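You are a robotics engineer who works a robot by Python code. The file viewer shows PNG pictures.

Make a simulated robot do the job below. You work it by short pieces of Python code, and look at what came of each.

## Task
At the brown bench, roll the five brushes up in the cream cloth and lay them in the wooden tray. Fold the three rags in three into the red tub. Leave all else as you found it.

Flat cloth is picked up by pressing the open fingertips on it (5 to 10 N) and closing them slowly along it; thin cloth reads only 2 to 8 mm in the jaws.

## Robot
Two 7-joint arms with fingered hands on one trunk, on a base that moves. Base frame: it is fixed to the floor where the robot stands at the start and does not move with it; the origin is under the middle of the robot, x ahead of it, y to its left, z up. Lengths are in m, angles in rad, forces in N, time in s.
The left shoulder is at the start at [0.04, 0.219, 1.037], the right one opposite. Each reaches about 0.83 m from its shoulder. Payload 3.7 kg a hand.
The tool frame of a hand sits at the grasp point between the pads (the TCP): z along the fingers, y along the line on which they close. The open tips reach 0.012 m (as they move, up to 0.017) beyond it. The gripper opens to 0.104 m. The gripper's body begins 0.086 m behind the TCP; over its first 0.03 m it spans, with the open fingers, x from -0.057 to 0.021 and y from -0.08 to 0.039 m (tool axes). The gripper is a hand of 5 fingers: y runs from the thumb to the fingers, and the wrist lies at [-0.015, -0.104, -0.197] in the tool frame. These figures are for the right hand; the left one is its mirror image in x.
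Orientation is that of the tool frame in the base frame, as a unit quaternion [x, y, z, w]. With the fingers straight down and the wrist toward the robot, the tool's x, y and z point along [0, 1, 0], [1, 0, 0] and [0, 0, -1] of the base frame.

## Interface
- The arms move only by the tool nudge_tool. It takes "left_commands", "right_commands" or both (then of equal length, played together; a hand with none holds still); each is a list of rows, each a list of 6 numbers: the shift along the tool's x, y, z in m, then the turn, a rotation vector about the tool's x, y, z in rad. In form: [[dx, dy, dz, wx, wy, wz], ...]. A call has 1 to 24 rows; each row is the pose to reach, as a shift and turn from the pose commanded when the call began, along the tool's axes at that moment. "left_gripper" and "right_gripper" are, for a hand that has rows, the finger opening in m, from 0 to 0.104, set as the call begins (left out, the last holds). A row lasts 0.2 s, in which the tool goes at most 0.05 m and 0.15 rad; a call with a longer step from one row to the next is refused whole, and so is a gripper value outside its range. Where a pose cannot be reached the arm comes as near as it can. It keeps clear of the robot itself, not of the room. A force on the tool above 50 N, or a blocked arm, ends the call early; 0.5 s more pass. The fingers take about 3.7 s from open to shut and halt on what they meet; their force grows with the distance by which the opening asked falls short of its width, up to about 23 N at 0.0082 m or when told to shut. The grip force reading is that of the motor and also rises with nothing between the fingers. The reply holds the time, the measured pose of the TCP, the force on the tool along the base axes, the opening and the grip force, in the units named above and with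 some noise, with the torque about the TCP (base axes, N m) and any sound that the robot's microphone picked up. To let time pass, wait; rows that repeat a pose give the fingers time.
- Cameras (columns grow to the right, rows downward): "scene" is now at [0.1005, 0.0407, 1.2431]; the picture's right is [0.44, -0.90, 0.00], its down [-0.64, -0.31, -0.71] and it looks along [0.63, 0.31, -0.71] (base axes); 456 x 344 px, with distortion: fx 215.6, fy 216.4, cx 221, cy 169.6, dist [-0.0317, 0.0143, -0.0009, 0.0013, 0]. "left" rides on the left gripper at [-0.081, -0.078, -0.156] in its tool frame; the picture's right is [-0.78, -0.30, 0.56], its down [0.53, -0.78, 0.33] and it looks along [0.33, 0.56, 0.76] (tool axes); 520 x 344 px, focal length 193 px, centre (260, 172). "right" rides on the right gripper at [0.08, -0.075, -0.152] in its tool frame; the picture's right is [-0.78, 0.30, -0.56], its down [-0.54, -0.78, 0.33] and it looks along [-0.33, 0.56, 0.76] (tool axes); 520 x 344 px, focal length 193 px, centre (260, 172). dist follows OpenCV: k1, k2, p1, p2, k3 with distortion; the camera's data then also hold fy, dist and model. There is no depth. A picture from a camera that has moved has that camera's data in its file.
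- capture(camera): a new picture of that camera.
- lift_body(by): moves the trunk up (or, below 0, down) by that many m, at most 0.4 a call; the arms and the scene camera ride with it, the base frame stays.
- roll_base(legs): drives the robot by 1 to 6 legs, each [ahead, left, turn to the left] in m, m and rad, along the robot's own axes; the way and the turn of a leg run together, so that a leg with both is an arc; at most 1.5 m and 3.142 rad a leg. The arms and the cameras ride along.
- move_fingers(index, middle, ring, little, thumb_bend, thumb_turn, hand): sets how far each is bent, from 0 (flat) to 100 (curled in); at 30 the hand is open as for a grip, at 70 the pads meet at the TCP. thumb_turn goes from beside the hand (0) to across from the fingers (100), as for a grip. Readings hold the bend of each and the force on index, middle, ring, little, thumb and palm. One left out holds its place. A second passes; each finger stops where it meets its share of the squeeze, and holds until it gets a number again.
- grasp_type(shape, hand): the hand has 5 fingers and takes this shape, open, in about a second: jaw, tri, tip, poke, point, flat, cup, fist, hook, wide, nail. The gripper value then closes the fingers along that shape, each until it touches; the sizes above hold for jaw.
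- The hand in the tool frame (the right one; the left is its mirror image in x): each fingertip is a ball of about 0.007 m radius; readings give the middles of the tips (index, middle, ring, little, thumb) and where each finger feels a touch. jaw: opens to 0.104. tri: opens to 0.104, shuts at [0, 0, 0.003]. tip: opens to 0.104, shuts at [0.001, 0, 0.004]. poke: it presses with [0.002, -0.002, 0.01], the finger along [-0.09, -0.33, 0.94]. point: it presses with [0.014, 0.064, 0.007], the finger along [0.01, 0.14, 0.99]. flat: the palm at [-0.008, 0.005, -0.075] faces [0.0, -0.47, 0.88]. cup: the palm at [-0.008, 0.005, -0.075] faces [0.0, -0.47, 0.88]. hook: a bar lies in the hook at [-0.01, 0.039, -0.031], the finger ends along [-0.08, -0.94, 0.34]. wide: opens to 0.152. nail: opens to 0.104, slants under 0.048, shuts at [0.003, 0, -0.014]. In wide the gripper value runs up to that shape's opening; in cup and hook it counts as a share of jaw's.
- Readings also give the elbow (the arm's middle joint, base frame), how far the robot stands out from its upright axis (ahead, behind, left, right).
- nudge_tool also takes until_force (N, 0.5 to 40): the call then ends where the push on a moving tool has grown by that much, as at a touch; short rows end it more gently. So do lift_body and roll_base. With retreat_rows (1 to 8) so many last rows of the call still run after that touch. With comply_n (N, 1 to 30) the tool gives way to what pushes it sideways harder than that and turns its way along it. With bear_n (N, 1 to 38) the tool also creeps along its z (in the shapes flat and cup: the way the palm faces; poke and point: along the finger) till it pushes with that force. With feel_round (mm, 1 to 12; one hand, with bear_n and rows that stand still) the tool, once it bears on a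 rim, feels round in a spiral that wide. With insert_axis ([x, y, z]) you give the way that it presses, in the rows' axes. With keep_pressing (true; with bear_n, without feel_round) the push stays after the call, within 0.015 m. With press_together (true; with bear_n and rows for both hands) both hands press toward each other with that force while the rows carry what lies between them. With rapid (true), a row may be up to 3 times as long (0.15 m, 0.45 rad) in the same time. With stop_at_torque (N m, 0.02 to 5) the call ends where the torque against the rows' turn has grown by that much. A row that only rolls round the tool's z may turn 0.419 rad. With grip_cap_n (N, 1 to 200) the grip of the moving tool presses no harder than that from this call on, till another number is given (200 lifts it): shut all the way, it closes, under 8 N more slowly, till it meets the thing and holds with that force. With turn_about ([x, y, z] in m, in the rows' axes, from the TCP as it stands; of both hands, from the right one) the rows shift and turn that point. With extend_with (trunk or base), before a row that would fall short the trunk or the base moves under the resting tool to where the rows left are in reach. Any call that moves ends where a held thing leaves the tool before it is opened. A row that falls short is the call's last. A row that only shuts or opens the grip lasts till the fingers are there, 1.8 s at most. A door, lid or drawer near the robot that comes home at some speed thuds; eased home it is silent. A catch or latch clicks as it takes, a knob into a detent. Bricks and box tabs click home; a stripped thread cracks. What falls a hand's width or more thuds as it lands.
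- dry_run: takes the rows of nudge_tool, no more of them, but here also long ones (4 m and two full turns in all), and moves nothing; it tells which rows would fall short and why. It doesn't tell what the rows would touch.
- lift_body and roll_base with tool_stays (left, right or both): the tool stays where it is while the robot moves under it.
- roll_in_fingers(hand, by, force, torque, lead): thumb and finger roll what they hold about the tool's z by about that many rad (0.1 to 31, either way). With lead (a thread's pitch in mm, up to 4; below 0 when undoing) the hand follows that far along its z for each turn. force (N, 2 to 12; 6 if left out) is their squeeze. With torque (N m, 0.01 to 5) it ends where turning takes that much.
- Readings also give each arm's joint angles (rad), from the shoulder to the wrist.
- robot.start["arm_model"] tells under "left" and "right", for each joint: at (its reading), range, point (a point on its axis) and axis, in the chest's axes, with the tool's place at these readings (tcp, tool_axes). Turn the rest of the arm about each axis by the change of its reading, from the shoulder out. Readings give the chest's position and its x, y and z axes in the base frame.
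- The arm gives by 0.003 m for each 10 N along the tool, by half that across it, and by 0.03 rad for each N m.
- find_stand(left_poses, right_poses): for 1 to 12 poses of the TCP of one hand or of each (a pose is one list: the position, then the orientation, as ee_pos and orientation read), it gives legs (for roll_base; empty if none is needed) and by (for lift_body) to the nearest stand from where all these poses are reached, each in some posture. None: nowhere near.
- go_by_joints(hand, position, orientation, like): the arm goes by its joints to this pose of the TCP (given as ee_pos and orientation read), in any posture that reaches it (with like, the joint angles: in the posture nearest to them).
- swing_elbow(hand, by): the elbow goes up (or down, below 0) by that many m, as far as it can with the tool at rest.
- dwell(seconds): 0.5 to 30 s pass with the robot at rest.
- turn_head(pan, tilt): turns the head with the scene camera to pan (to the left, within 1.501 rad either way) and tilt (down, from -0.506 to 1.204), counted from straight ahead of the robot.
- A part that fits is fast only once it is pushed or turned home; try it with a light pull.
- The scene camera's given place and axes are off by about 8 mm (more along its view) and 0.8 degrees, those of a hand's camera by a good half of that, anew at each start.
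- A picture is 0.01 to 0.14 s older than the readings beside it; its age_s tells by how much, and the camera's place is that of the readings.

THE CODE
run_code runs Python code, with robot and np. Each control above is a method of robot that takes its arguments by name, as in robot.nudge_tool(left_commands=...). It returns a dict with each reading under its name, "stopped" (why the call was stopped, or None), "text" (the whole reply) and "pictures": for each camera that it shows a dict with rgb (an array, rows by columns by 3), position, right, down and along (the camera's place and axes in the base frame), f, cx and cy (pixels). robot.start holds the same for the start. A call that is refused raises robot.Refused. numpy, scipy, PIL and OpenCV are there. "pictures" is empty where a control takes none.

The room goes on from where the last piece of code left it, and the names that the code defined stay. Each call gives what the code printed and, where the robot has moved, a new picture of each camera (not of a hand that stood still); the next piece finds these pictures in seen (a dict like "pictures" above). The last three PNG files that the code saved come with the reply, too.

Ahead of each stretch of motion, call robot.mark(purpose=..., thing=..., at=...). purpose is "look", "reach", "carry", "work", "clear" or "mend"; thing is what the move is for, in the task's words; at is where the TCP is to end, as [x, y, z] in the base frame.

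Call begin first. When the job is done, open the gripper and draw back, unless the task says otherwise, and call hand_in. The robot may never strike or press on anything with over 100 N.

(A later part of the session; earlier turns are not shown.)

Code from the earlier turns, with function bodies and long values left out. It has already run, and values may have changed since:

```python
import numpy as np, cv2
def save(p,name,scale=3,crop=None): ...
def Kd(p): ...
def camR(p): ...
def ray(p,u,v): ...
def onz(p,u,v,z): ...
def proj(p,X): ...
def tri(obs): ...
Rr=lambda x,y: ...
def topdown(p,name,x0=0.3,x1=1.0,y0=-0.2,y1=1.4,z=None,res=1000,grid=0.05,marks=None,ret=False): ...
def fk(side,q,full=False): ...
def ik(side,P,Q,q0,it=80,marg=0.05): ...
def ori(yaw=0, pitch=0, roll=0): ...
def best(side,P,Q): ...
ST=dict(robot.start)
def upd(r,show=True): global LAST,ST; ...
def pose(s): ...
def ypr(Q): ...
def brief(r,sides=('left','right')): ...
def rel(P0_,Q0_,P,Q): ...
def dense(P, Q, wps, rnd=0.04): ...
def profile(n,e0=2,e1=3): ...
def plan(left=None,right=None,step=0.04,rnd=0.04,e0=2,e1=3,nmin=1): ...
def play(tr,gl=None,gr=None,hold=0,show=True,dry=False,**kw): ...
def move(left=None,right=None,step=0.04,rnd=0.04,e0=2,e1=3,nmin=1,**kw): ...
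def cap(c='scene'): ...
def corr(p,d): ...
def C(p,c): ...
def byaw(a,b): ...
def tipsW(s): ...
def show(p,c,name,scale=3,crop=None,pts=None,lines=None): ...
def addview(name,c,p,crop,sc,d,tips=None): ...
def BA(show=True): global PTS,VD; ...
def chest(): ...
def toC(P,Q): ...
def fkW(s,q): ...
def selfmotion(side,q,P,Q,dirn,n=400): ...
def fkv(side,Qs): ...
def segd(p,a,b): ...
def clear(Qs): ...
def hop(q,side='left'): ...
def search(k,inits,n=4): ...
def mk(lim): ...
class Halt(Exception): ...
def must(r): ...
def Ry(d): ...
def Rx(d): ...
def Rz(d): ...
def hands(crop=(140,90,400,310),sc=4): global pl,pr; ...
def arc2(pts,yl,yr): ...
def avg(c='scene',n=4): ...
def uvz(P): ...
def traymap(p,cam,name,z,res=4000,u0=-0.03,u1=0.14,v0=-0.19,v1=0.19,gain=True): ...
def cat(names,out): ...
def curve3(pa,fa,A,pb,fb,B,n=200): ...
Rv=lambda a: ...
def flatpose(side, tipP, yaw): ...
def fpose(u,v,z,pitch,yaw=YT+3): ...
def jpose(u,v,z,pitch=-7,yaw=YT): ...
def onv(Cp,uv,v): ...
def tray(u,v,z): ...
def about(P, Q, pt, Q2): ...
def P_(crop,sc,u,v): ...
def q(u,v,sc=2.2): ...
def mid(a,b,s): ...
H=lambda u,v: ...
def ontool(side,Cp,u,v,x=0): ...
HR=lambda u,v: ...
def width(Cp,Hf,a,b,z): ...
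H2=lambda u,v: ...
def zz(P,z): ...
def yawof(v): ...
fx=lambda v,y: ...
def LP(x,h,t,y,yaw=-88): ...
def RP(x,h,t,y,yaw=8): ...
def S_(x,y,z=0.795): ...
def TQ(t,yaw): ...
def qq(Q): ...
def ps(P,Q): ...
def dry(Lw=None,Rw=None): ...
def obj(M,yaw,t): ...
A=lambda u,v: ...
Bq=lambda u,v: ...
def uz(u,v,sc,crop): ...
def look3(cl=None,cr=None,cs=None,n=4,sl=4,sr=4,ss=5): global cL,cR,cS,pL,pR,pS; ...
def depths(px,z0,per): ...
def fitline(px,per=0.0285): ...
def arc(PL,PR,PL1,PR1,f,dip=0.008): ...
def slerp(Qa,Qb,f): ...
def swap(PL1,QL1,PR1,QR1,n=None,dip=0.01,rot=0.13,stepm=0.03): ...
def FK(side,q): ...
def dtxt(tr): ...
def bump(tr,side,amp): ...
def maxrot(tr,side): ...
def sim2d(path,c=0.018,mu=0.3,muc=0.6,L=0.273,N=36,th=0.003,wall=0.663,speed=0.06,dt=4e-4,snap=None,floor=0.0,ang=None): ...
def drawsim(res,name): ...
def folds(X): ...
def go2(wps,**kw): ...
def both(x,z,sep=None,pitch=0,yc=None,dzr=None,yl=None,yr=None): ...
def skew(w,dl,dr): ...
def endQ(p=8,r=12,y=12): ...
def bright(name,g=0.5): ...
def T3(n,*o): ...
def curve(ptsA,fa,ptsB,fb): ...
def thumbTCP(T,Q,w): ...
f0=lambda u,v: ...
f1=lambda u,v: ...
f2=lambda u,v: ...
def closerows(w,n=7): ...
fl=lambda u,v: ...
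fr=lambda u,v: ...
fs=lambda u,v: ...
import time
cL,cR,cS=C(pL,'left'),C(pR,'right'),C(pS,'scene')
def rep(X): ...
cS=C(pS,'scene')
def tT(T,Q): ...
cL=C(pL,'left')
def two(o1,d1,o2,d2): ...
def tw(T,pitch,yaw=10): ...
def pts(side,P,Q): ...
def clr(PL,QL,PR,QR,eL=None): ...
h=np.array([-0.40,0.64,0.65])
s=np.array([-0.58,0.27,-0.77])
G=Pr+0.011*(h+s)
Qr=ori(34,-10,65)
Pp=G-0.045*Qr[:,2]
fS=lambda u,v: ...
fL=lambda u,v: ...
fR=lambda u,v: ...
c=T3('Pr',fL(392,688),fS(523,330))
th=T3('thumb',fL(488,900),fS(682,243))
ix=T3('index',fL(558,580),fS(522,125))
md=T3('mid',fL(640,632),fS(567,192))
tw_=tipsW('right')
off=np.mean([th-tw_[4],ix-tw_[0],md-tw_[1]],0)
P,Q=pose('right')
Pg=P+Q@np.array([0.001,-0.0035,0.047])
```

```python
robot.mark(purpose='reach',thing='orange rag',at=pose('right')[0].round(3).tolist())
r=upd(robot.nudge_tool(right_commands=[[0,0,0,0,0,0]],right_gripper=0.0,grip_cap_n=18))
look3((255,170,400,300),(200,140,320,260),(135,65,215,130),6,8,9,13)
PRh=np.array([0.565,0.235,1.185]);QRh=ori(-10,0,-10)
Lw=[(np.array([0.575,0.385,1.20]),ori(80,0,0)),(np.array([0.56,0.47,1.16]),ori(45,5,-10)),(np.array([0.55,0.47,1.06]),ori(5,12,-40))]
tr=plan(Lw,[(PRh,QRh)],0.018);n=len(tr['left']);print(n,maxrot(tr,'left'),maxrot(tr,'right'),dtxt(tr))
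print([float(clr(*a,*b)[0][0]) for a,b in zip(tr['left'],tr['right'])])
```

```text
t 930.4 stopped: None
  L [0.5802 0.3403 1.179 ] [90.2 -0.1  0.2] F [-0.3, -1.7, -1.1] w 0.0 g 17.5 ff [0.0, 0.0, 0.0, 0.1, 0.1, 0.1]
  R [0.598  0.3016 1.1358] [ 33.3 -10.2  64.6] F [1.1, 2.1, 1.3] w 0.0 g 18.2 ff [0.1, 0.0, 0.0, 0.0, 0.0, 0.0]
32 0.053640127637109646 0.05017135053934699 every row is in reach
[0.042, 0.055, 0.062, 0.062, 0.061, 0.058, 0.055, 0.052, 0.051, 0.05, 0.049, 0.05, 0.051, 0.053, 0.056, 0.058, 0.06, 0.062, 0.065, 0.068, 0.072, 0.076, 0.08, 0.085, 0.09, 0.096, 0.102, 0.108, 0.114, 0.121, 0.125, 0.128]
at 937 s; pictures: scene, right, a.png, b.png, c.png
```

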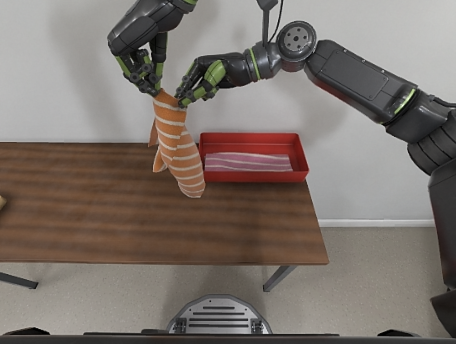

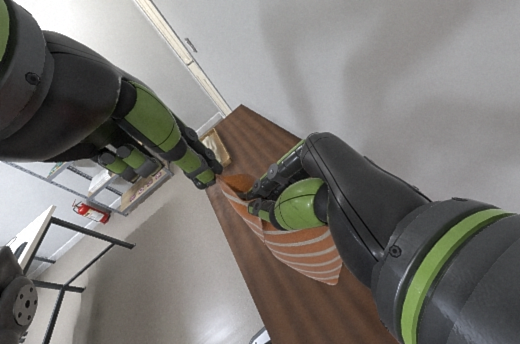

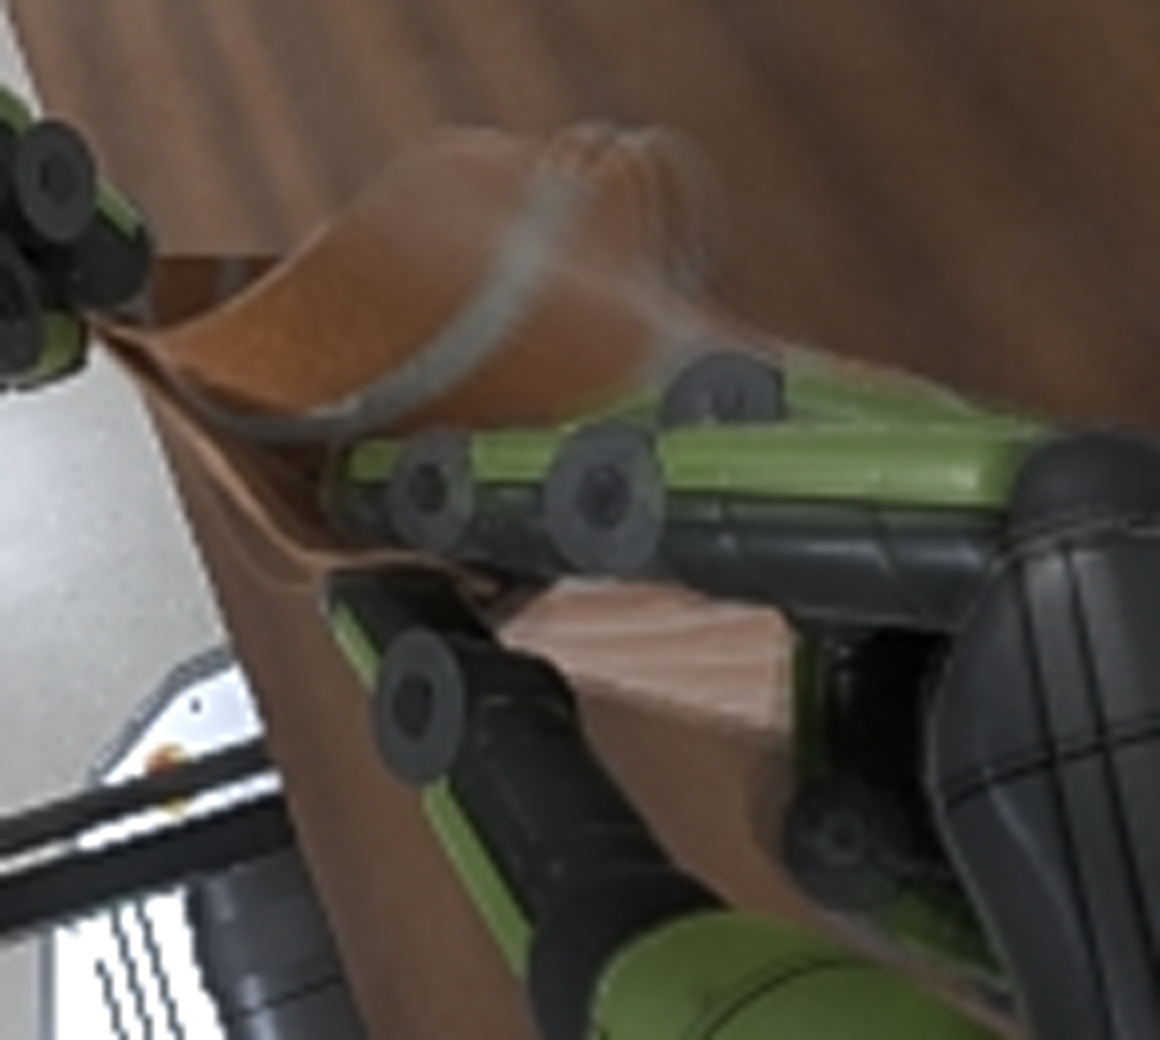

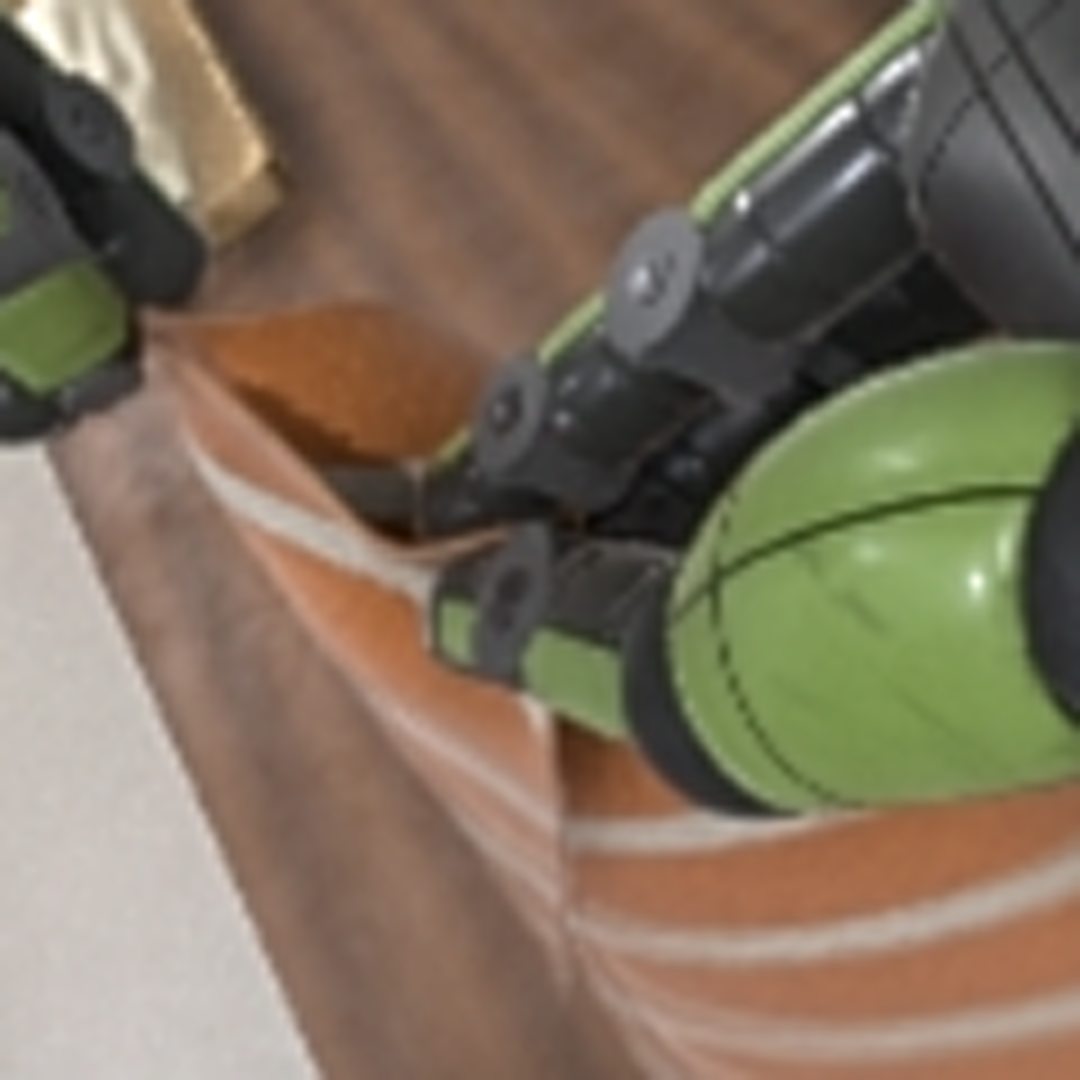

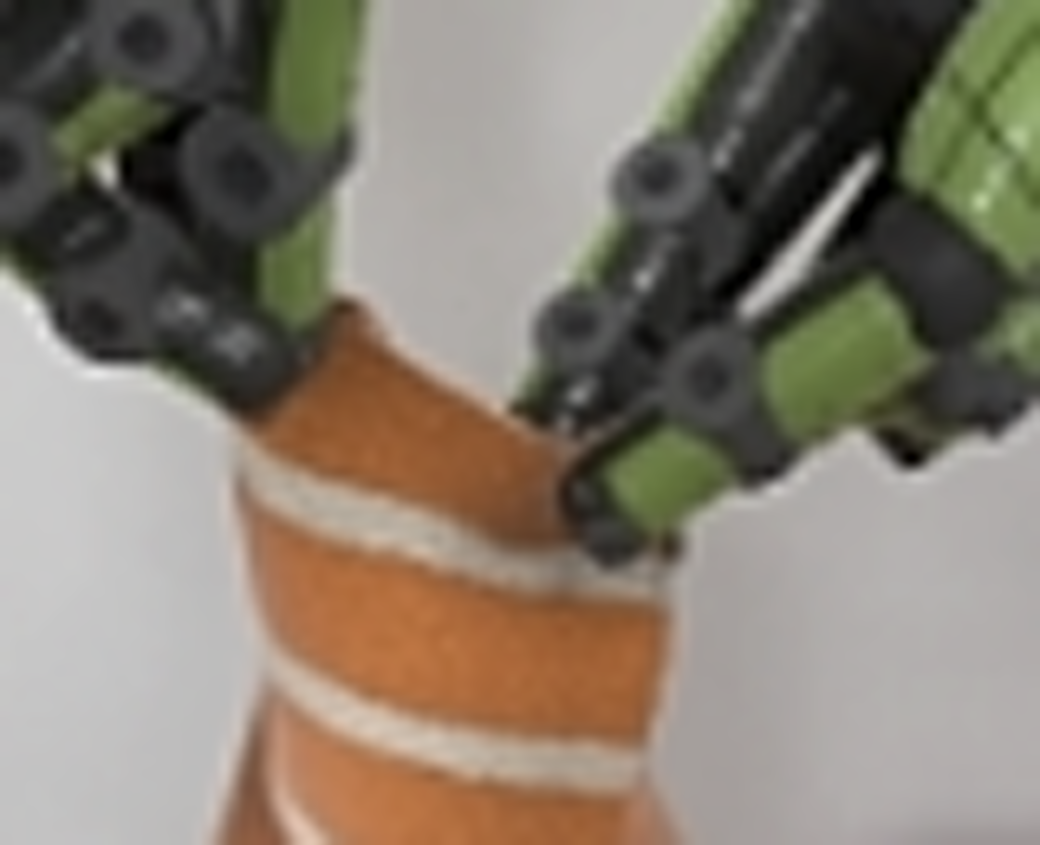

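```python
robot.mark(purpose='clear',thing='orange rag',at=[0.58,0.35,1.19])
rows=[[0,0.002*(i+1),-0.0015*i,0,0,0] for i in range(4)]
r=upd(robot.nudge_tool(left_commands=rows,left_gripper=0.03))
robot.mark(purpose='reach',thing='orange rag',at=[0.55,0.47,1.06])
tr=plan(Lw,[(PRh,QRh)],0.02,e0=1);print(len(tr['left']),maxrot(tr,'left'),maxrot(tr,'right'))
r=play(tr,hold=4);time.sleep(2)
look3(None,None,(100,20,300,260),4,2,2,5)
```

```text
t 938.7 stopped: None
  L [0.58   0.3487 1.1839] [90.3 -0.1  0.1] F [-0.2, 0.4, 0.7] w 0.0316 g 0.1 ff [0.1, 0.0, 0.0, 0.0, 0.0, 0.1]
  R [0.5982 0.3011 1.1352] [ 33.6 -10.   64.6] F [0.9, -0.5, -0.4] w 0.0 g 17.7 ff [0.1, 0.1, 0.1, 0.0, 0.0, 0.0]
29 0.058495986524023644 0.054693859330858456
t 947.6 stopped: None
  L [0.5502 0.4699 1.0605] [  4.8  12.1 -39.7] F [-0.6, -0.6, 0.9] w 0.0318 g 0.0 ff [0.0, 0.0, 0.0, 0.0, 0.0, 0.0]
  R [0.5647 0.2348 1.1859] [-9.6 -0.2 -9.7] F [0.7, -0.3, 0.1] w 0.0 g 18.1 ff [0.0, 0.1, 0.0, 0.0, 0.1, 0.0]
at 950 s; pictures: scene, right, left, a.png, b.png, c.png
```

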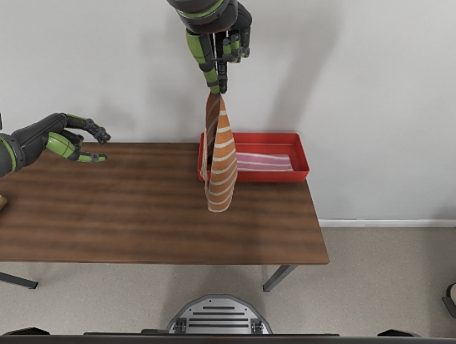

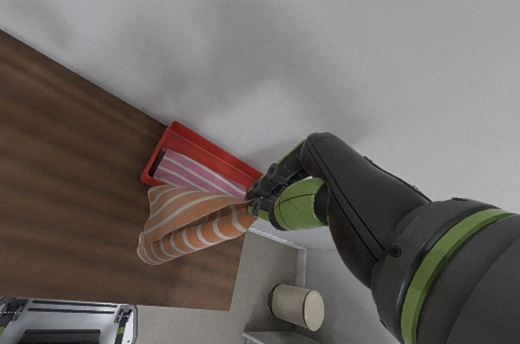

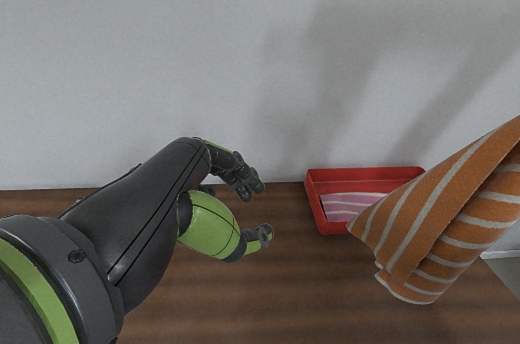

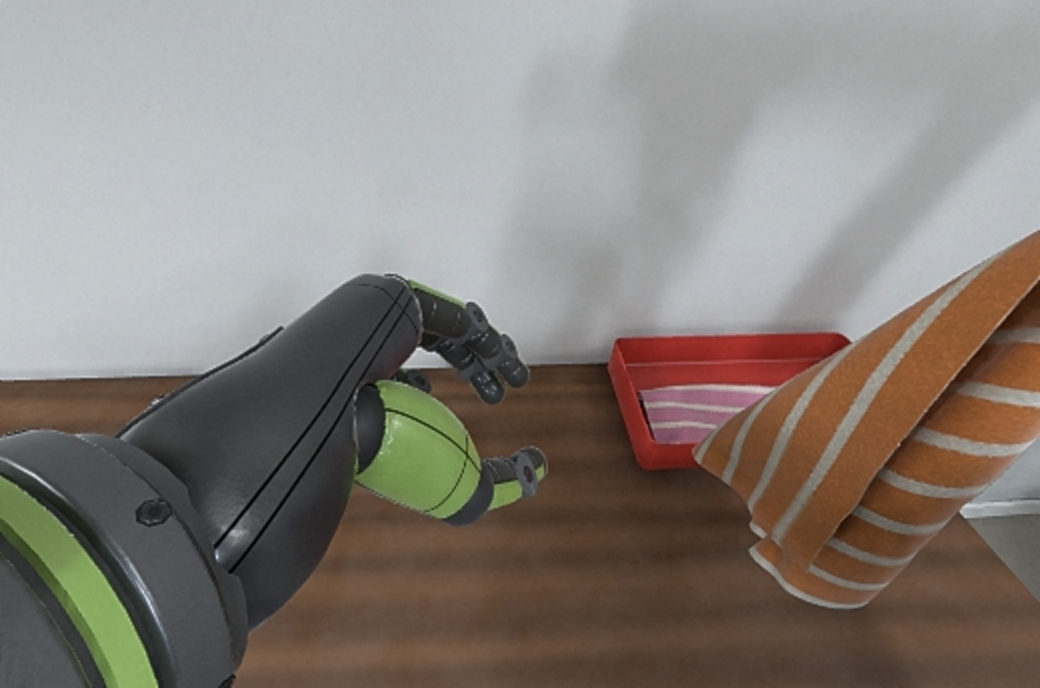

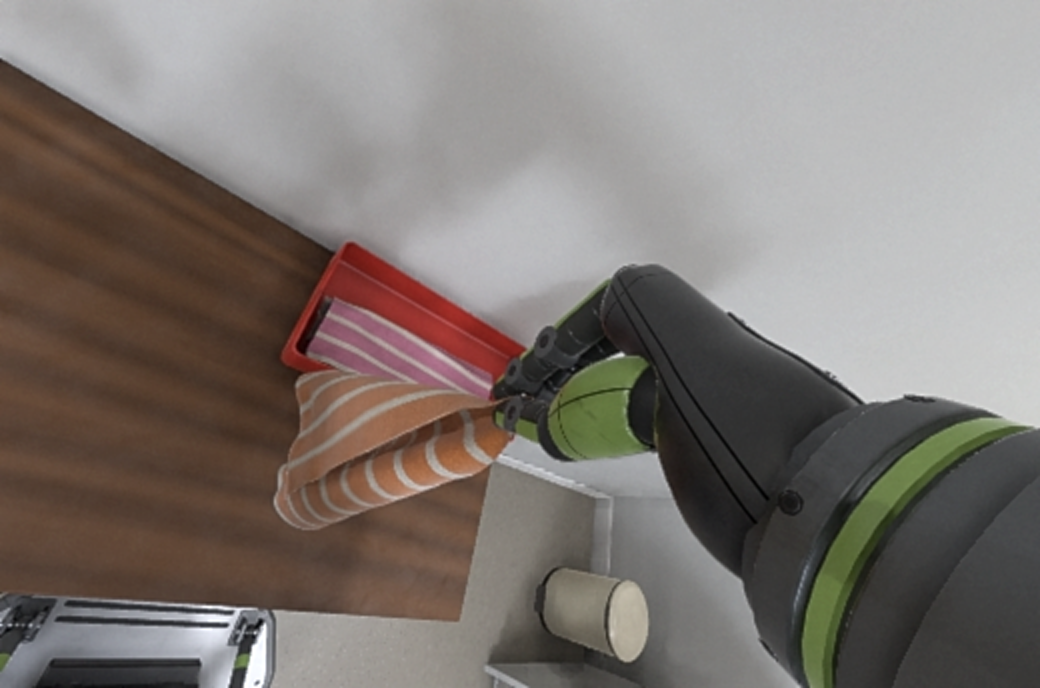

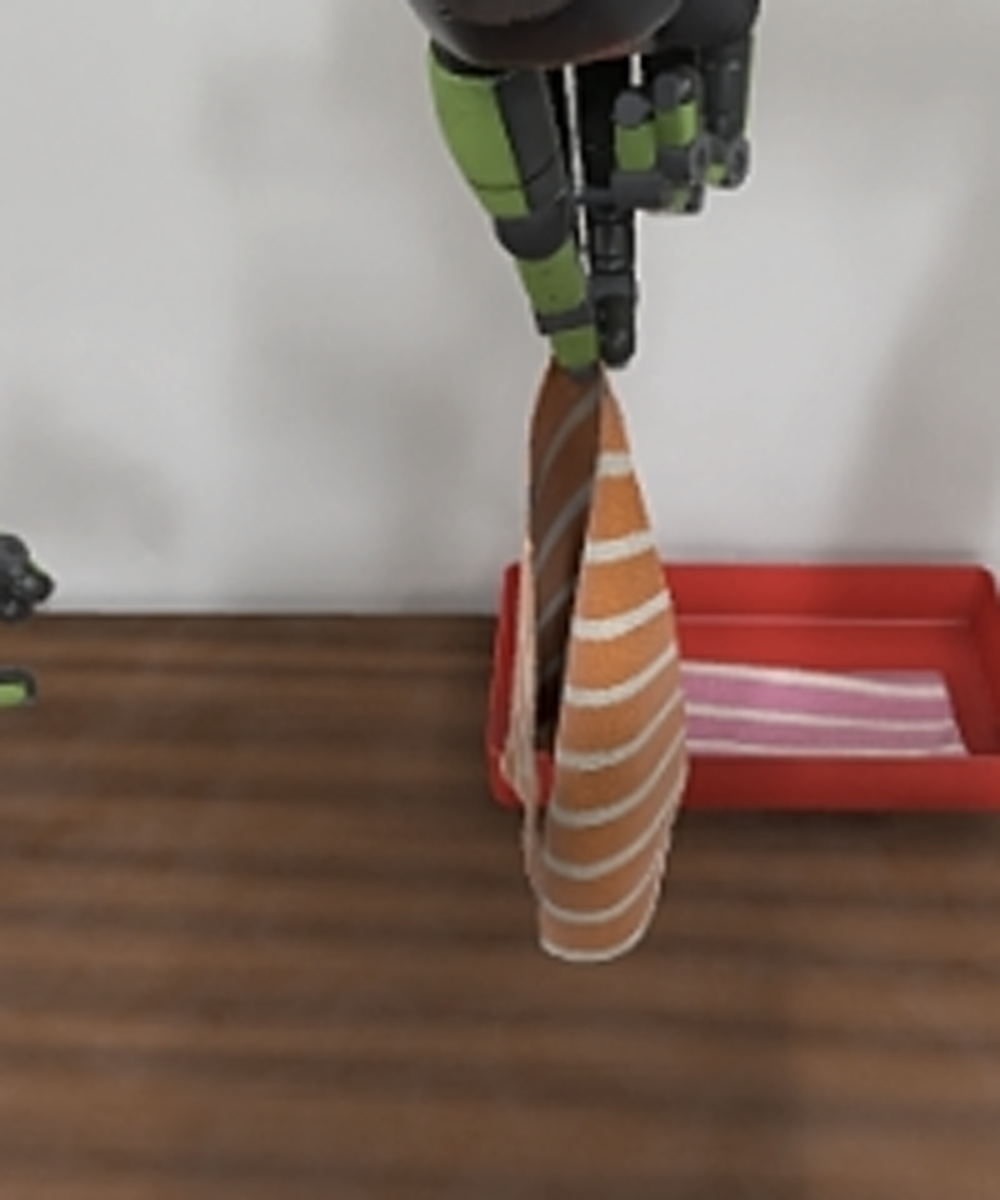

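```python
look3((335,150,500,315),(125,175,265,275),(190,120,250,220),10,7,9,11)
```

```text
at 950 s; pictures: a.png, b.png, c.png
```

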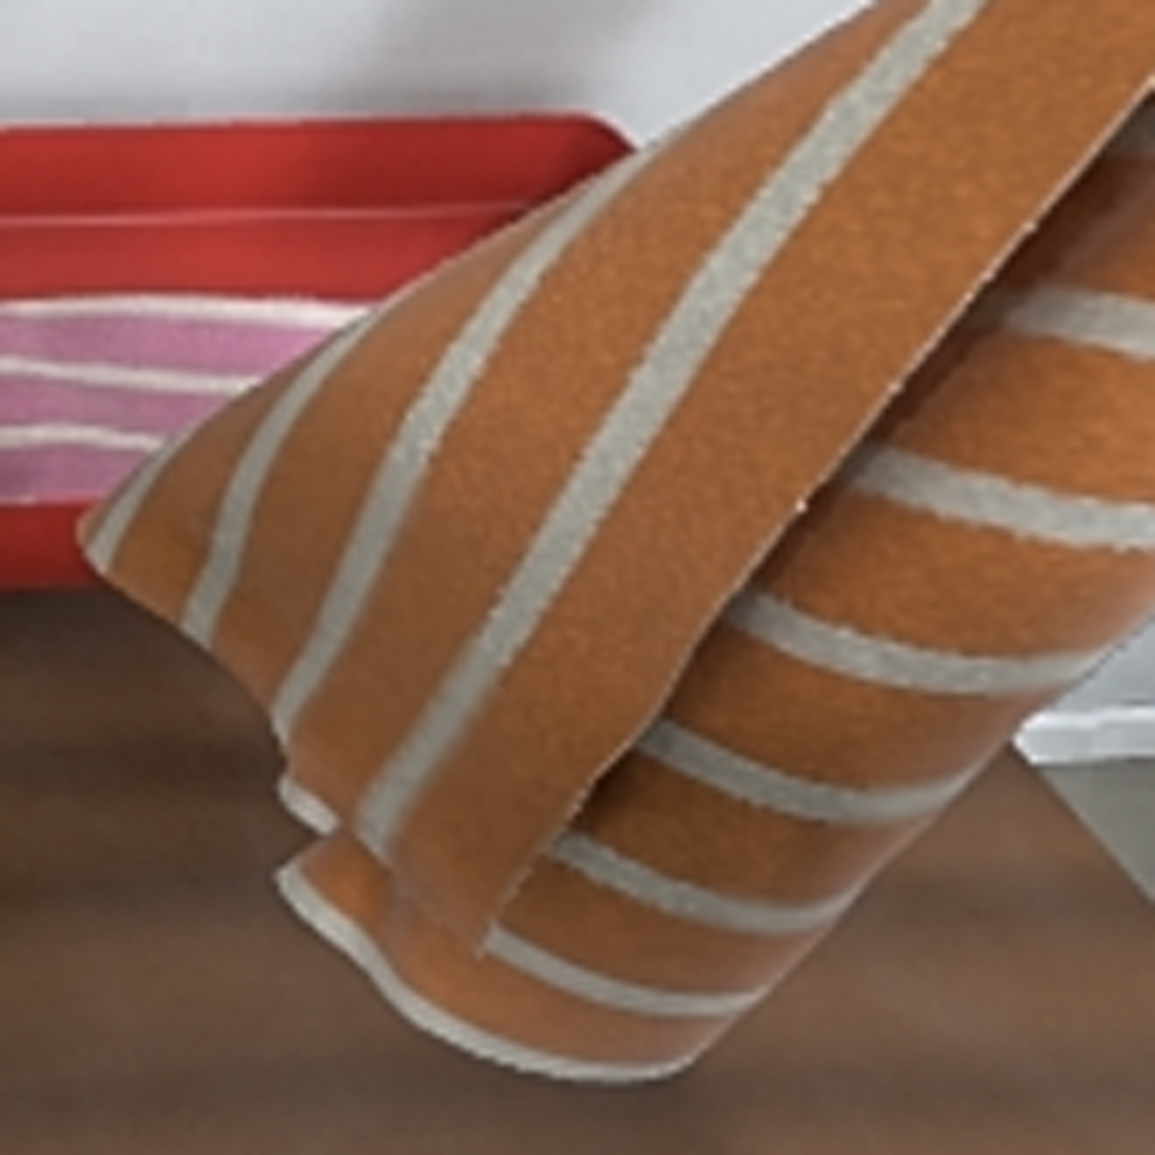

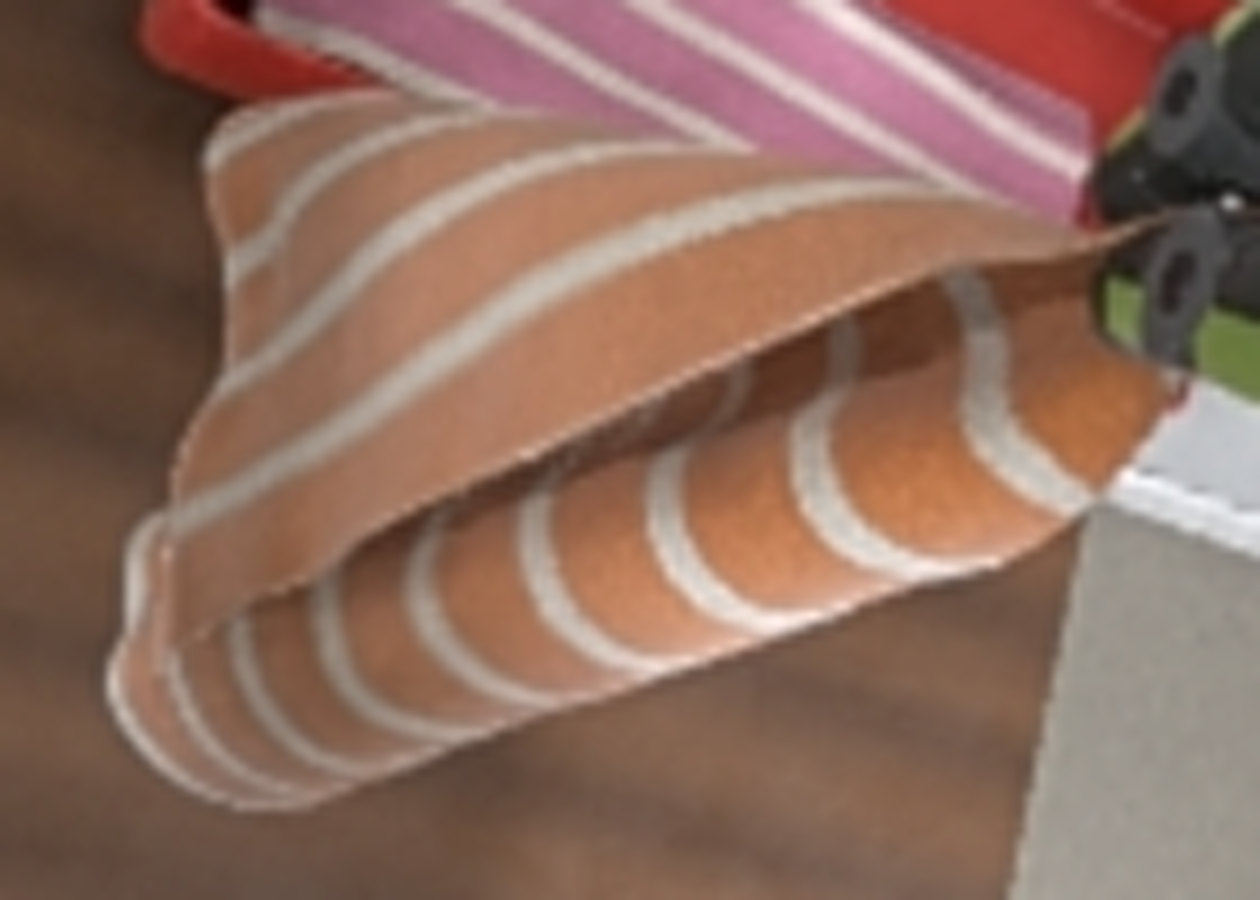

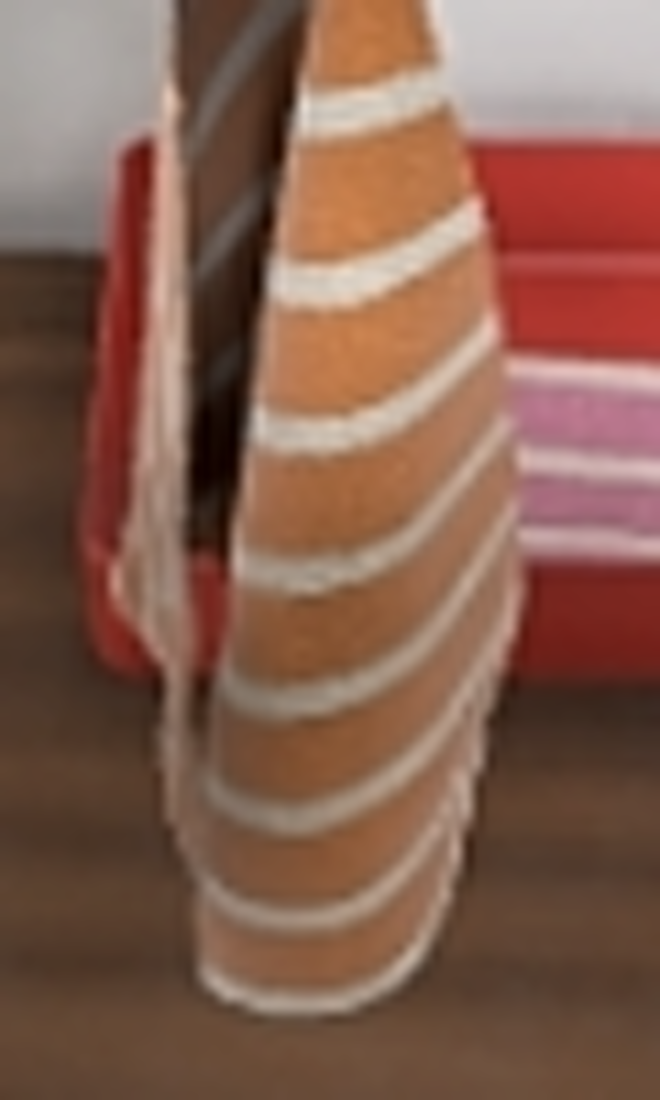

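```python
fS=lambda u,v:(cS,*uz(u,v,11,(190,120)))
fL=lambda u,v:(cL,*uz(u,v,7,(335,150)))
fR=lambda u,v:(cR,*uz(u,v,9,(125,175)))
P2=T3('P2',fL(480,957),fR(168,657));s9=T3('s9',fL(372,838),fR(172,525));s8=T3('s8',fL(280,730),fR(222,395));T3('s7',fL(195,640),fR(230,275));T3('s6',fL(95,560),fR(208,168))
print('hem');curve([(520,885),(590,785),(660,705),(740,585),(850,445),(1000,265),(1150,80)],fL,[(168,657),(245,608),(320,575),(360,540),(450,497),(600,418),(750,345),(950,262)],fR)
print('cone stripes: L-R, L-S')
curve([(500,945),(560,972),(640,998),(720,1003)],fL,[(175,660),(200,725),(250,775),(310,793)],fR)
curve([(500,945),(560,972),(640,998),(720,1003)],fL,[(200,875),(240,912),(310,920),(380,895),(450,820)],fS)
print('s2');curve([(570,848),(640,880),(720,910),(800,918)],fL,[(205,780),(240,810),(300,820),(370,790),(440,715)],fS)
print('s3');curve([(650,738),(720,770),(800,800),(880,808)],fL,[(220,675),(260,700),(310,702),(380,672),(450,595)],fS)
print('s4');curve([(750,615),(820,645),(900,668),(1000,680)],fL,[(235,570),(290,577),(350,565),(420,520),(500,430)],fS)
print('white hem');curve([(290,885),(350,940),(420,1015),(520,1062),(620,1073)],fL,[(125,640),(115,690),(150,755),(210,795),(280,805)],fR)
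```

```text
P2 [0.5072 0.256  0.9098] [0.0001, 0.0001]
s9 [0.5308 0.2661 0.9108] [0.0, 0.0]
s8 [0.5597 0.2652 0.8975] [0.0004, 0.0004]
s7 [0.5844 0.2737 0.8951] [0.0003, 0.0003]
s6 [0.6067 0.2883 0.8939] [0.0024, 0.0024]
hem
   (520, 885) [0.5142 0.2548 0.9305] 0.0 0.66
   (590, 785) [0.5224 0.2523 0.9593] 0.0 1.66
   (660, 705) [0.5249 0.2564 0.989 ] 0.0 2.25
   (740, 585) [0.5316 0.2578 1.0191] 0.0 3.42
   (850, 445) [0.5377 0.2576 1.0502] 0.0 4.24
   (1000, 265) [0.5422 0.2607 1.0863] 0.0 4.85
   (1150, 80) [0.5469 0.2614 1.115 ] 0.0 5.53
cone stripes: L-R, L-S
   (500, 945) [0.5069 0.2567 0.9184] 0.0001 0.0
   (560, 972) [0.5002 0.2522 0.9242] 0.0 0.64
   (640, 998) [0.4935 0.2448 0.9308] 0.0 1.47
   (720, 1003) [0.4899 0.2376 0.9396] 0.0 2.28
   (500, 945) [0.5073 0.2557 0.917 ] 0.0 0.58
   (560, 972) [0.5001 0.2525 0.9247] 0.0 0.88
   (640, 998) [0.4919 0.2518 0.9395] 0.0 0.88
   (720, 1003) [0.4858 0.2576 0.9628] 0.0 0.04
s2
   (570, 848) [0.5143 0.257  0.9511] 0.0 0.21
   (640, 880) [0.5066 0.2521 0.9564] 0.0 0.82
   (720, 910) [0.4985 0.2504 0.967 ] 0.0003 0.99
   (800, 918) [0.4924 0.2531 0.9833] 0.0 0.47
s3
   (650, 738) [0.5293 0.2362 0.9613] 0.0 2.02
   (720, 770) [0.5161 0.2466 0.9813] 0.0 0.96
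   (800, 800) [0.5079 0.2466 0.9921] 0.0009 0.94
   (880, 808) [0.5019 0.2457 1.0021] 0.0 0.96
s4
   (750, 615) [0.5361 0.2361 0.9972] 0.0 1.35
   (820, 645) [0.5223 0.2491 1.0159] 0.0 0.12
   (900, 668) [0.5146 0.25   1.0254] 0.0005 0.0
   (1000, 680) [0.5074 0.2493 1.0355] 0.0 0.0
white hem
   (290, 885) [0.5196 0.2665 0.8858] 0.0125 0.0
   (350, 940) [0.5139 0.2614 0.8827] 0.0054 0.0
   (420, 1015) [0.503  0.2578 0.8842] 0.0 0.64
   (520, 1062) [0.491  0.2501 0.8964] 0.0 1.85
   (620, 1073) [0.4856 0.2401 0.9088] 0.0 2.82
at 950 s; pictures: none, as the robot has not moved
```

```python
PR0,QR0=pose('right');print(ST['left_joint angles'],ST['left_elbow'],ST['right_joint angles'])
H=np.array([0.5316,0.2578,1.0191])
for PR1,dpsi,rl in (((0.59,0.17,1.185),-20,-22),((0.59,0.17,1.185),-30,-22),((0.59,0.14,1.185),-35,-22)):
    PR1=np.array(PR1);QR1=ori(-10+dpsi,0,rl);Hn=PR1+Rz(dpsi)@(H-PR0);Cn=PR1+Rz(dpsi)@(P2-PR0)
    for yaw,roll in ((60,-65),(45,-65),(45,-80)):
        Q=ori(yaw,0,roll)
        Lw=[(Hn-0.06*Q[:,2]+0.02*Q[:,1],Q)]
        tr=plan(Lw,[(PR1,QR1)],0.02)
        print(PR1,dpsi,yaw,roll,Hn.round(3),dtxt(tr)[:260])
```

```text
[2.192, 1.693, -2.133, 2.456, 1.079, -0.709, 1.403] [0.175, 0.768, 1.1569] [2.416, 0.157, -1.798, 1.721, 1.749, -1.585, 1.555]
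[0.59  0.17  1.185] -20 60 -65 [0.567 0.203 1.018] left hand would fall short: row 2, 3, 4, 5, 6, 7, 8, 9, 10, 11, 12, 13, 14, 15, 16, 17 (row 2: joint 4 at its end (1 is at the shoulder); short by 0.006 m and 0.017 rad; another posture of the arm reaches the last pose; with exten
[0.59  0.17  1.185] -20 45 -65 [0.567 0.203 1.018] left hand would fall short: row 2, 3, 4, 5, 6, 7, 8, 9, 10, 11, 12, 13, 14 (row 2: joint 4 at its end (1 is at the shoulder); short by 0.005 m and 0.017 rad; the last pose is in reach with the trunk moved by 0.05 m; with extend_wi
[0.59  0.17  1.185] -20 45 -80 [0.567 0.203 1.018] left hand would fall short: row 3, 4, 5, 6, 7, 8, 9, 10, 11, 12, 13, 14, 15, 16 (row 3: joint 4 at its end (1 is at the shoulder); short by 0.015 m and 0.052 rad; another posture of the arm reaches the last pose; with extend_with 
[0.59  0.17  1.185] -30 60 -65 [0.573 0.206 1.018] left hand would fall short: row 2, 3, 4, 5, 6, 7, 8, 9, 10, 11, 12, 13, 14, 15, 16, 17 (row 2: joint 4 at its end (1 is at the shoulder); short by 0.005 m and 0.017 rad; another posture of the arm reaches the last pose; with exten
[0.59  0.17  1.185] -30 45 -65 [0.573 0.206 1.018] left hand would fall short: row 2, 3, 4, 5, 6, 7, 8, 9, 10, 11, 12, 13, 14 (row 2: joint 4 at its end (1 is at the shoulder); short by 0.004 m and 0.017 rad; the last pose is in reach with the trunk moved by 0.05 m; with extend_wi
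[0.59  0.17  1.185] -30 45 -80 [0.573 0.206 1.018] left hand would fall short: row 3, 4, 5, 6, 7, 8, 9, 10, 11, 12, 13, 14, 15, 16 (row 3: joint 4 at its end (1 is at the shoulder); short by 0.014 m and 0.052 rad; another posture of the arm reaches the last pose; with extend_with 
[0.59  0.14  1.185] -35 60 -65 [0.576 0.178 1.018] left hand would fall short: row 2, 3, 4, 5, 6, 7, 8, 9, 10, 11, 12, 13, 14, 15, 16, 17 (row 2: joint 4 at its end (1 is at the shoulder); short by 0.007 m and 0.017 rad; another posture of the arm reaches the last pose; with exten
[0.59  0.14  1.185] -35 45 -65 [0.576 0.178 1.018] left hand would fall short: row 2, 3, 4, 5, 6, 7, 8, 9, 10, 11, 12, 13, 14 (row 2: joint 4 at its end (1 is at the shoulder); short by 0.006 m and 0.017 rad; another posture of the arm reaches the last pose; with extend_with the r
[0.59  0.14  1.185] -35 45 -80 [0.576 0.178 1.018] left hand would fall short: row 3, 4, 5, 6, 7, 8, 9, 10, 11, 12, 13, 14, 15, 16 (row 3: joint 4 at its end (1 is at the shoulder); short by 0.017 m and 0.052 rad; another posture of the arm reaches the last pose; with extend_with
at 950 s; pictures: scene
```

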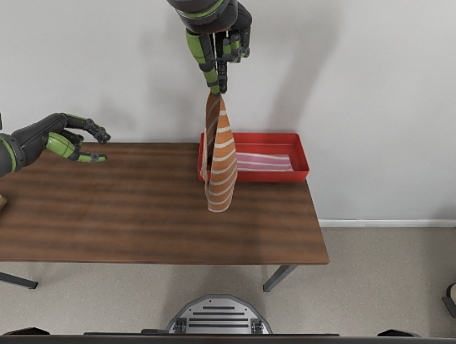

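```python
print({k:v for k,v in ST.items() if 'chest' in k})
def wrist(side,P,Q): return P+Q@np.array([0.015 if side=='left' else -0.015,-0.104,-0.197])
print(wrist('left',*pose('left')))
am=robot.start['arm_model']['left'];print(am if not isinstance(am,dict) else {k:(v if k!='joints' else [j['point'] for j in v]) for k,v in am.items()})
```

```text
{'chest position': [0.1486, 0.2337, 1.1781], 'chest axes': [[1.0, 0.0013, -0.001], [-0.0013, 1.0, -0.0019], [0.001, 0.0019, 1.0]]}
[0.3977 0.5783 1.1823]
{'at': [2.50769, 0.23597, 1.22191, 2.2698, 1.17635, 1.59715, 0.58591], 'range': [[-1.15192, 2.96706], [-0.40143, 2.56563], [-2.56563, 2.56563], [0.03491, 2.51327], [-2.86234, 2.86234], [-2.00713, 2.00713], [-3.00197, 3.00197]], 'point': [[0.0394, 0.1491, 0.0008], [0.0394, 0.2176, 0.0009], [0.0941, 0.2398, 0.0755], [0.2138, 0.3097, 0.2502], [0.1536, 0.3766, 0.2171], [0.018, 0.486, 0.1207], [0.0513, 0.4859, 0.0769]], 'axis': [[0.0, -1.0, -0.0014], [-0.8061, -0.0009, 0.5918], [-0.5754, -0.2327, -0.7841], [-0.7102, -0.3333, 0.6201], [0.6807, -0.5497, 0.4842], [-0.4386, -0.8353, -0.3316], [-0.6045, 0.0011, 0.7966]], 'slides': [False, False, False, False, False, False, False], 'tcp': [0.1232, 0.4706, -0.0761], 'tool_axes': [[-0.0023, 1.0, -0.0031], [1.0, 0.0023, 0.0033], [0.0033, -0.0031, -1.0]]}
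at 950 s; pictures: none, as the robot has not moved
```

```python
SHL=np.array([0.188,0.451,1.178]);wl=np.array([0.015,-0.104,-0.197])
def arcL(P1,Q1,PR1,QR1,n,bulge=0.015):
    P0,Q0=pose('left');PRa,QRa=pose('right');a=P0+Q0@wl-SHL;b=P1+Q1@wl-SHL;ra,rb=np.linalg.norm(a),np.linalg.norm(b)
    om=np.arccos(a@b/ra/rb);tr={'left':[],'right':[]}
    for f in profile(n,3,4)[0]:
        d=(np.sin((1-f)*om)*a/ra+np.sin(f*om)*b/rb)/np.sin(om);Q=slerp(Q0,Q1,f)
        tr['left'].append((SHL+d*(ra+(rb-ra)*f+bulge*np.sin(np.pi*f))-Q@wl,Q));tr['right'].append((PRa+(PR1-PRa)*f,slerp(QRa,QR1,f)))
    return tr
for PR1,dpsi,rl in (((0.59,0.16,1.185),-25,-22),((0.59,0.16,1.185),-35,-22)):
    PR1=np.array(PR1);QR1=ori(-10+dpsi,0,rl);Hn=PR1+Rz(dpsi)@(H-PR0)
    for yaw,roll in ((50,-65),(40,-70),(30,-70)):
        Q=ori(yaw,0,roll);P1=Hn-0.065*Q[:,2]+0.02*Q[:,1]+np.array([0,0,-0.02])
        tr=arcL(P1,Q,PR1,QR1,22)
        print(dpsi,yaw,roll,P1.round(3),round(np.linalg.norm(P1+Q@wl-SHL),3),'mind',round(min(np.linalg.norm((a[0]-b[0])[:2]) for a,b in zip(tr['left'],tr['right'])),3),round(maxrot(tr,'left'),3),dtxt(tr)[:260])
```

```text
-25 50 -65 [0.537 0.248 1.026] 0.231 mind 0.093 0.039 every row is in reach
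-25 40 -70 [0.546 0.254 1.02 ] 0.221 mind 0.102 0.035 left hand would fall short: row 20, 21, 22 (row 20: joint 4 at its end (1 is at the shoulder); short by 0.01 m and 0.017 rad; the last pose is in reach with the trunk moved by 0.05 m; with extend_with the robot looks for a place f
-25 30 -70 [0.557 0.258 1.02 ] 0.226 mind 0.103 0.031 left hand would fall short: row 21, 22 (row 21: joint 4 at its end (1 is at the shoulder); short by 0.005 m and 0.017 rad; the last pose is in reach with the trunk moved by 0.05 m; with extend_with the robot looks for a place from
-35 50 -65 [0.544 0.251 1.026] 0.233 mind 0.096 0.039 every row is in reach
-35 40 -70 [0.552 0.257 1.02 ] 0.224 mind 0.103 0.035 left hand would fall short: row 21, 22 (row 21: joint 4 at its end (1 is at the shoulder); short by 0.007 m and 0.017 rad; the last pose is in reach with the trunk moved by 0.05 m; with extend_with the robot looks for a place from
-35 30 -70 [0.563 0.261 1.02 ] 0.23 mind 0.104 0.031 every row is in reach
at 950 s; pictures: scene
```

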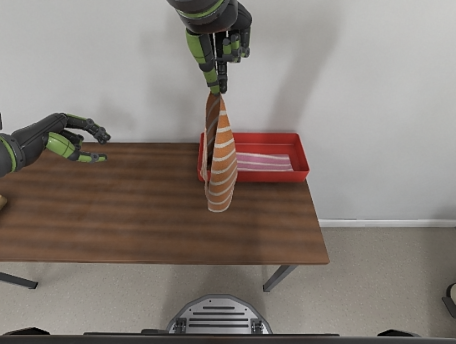

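```python
PR1=np.array([0.59,0.115,1.185]);dpsi=-30;QR1=ori(-10+dpsi,0,-22);Hn=PR1+Rz(dpsi)@(H-PR0)
Q=ori(45,0,-68);P1=Hn-0.08*Q[:,2]+0.025*Q[:,1]+np.array([0,0,-0.06])
tr=arcL(P1,Q,PR1,QR1,20,0.01)
d=dtxt(tr);print(P1.round(3),round(np.linalg.norm(P1+Q@wl-SHL),3),round(min(np.linalg.norm((a[0]-b[0])[:2]) for a,b in zip(tr['left'],tr['right'])),3),d[:260])
assert 'every row' in d
robot.mark(purpose='reach',thing='orange rag',at=P1.round(3).tolist())
r=play(tr,gl=0.036,hold=3);time.sleep(2)
print(ST['left_joint angles'],ST['left_elbow'],ST['right_joint angles'])
look3(None,None,(170,20,370,260),4,2,2,5)
```

```text
[0.538 0.222 0.988] 0.257 0.113 every row is in reach
t 955.4 stopped: None
  L [0.5375 0.2217 0.9895] [ 45.2  -0.4 -68. ] F [-0.8, -1.3, 0.9] w 0.036 g 0.1 ff [0.0, 0.0, 0.1, 0.0, 0.0, 0.1]
  R [0.5897 0.1148 1.1851] [-40.3   0.2 -22.1] F [1.1, -0.2, -0.7] w 0.0 g 17.4 ff [0.0, 0.1, 0.0, 0.1, 0.0, 0.0]
[0.698, 0.386, -1.457, 2.414, -0.522, -1.813, 2.557] [0.382, 0.5519, 0.9499] [2.414, 0.18, -2.026, 1.562, 1.84, -1.881, 1.639]
at 960 s; pictures: scene, right, left, a.png, b.png, c.png
```

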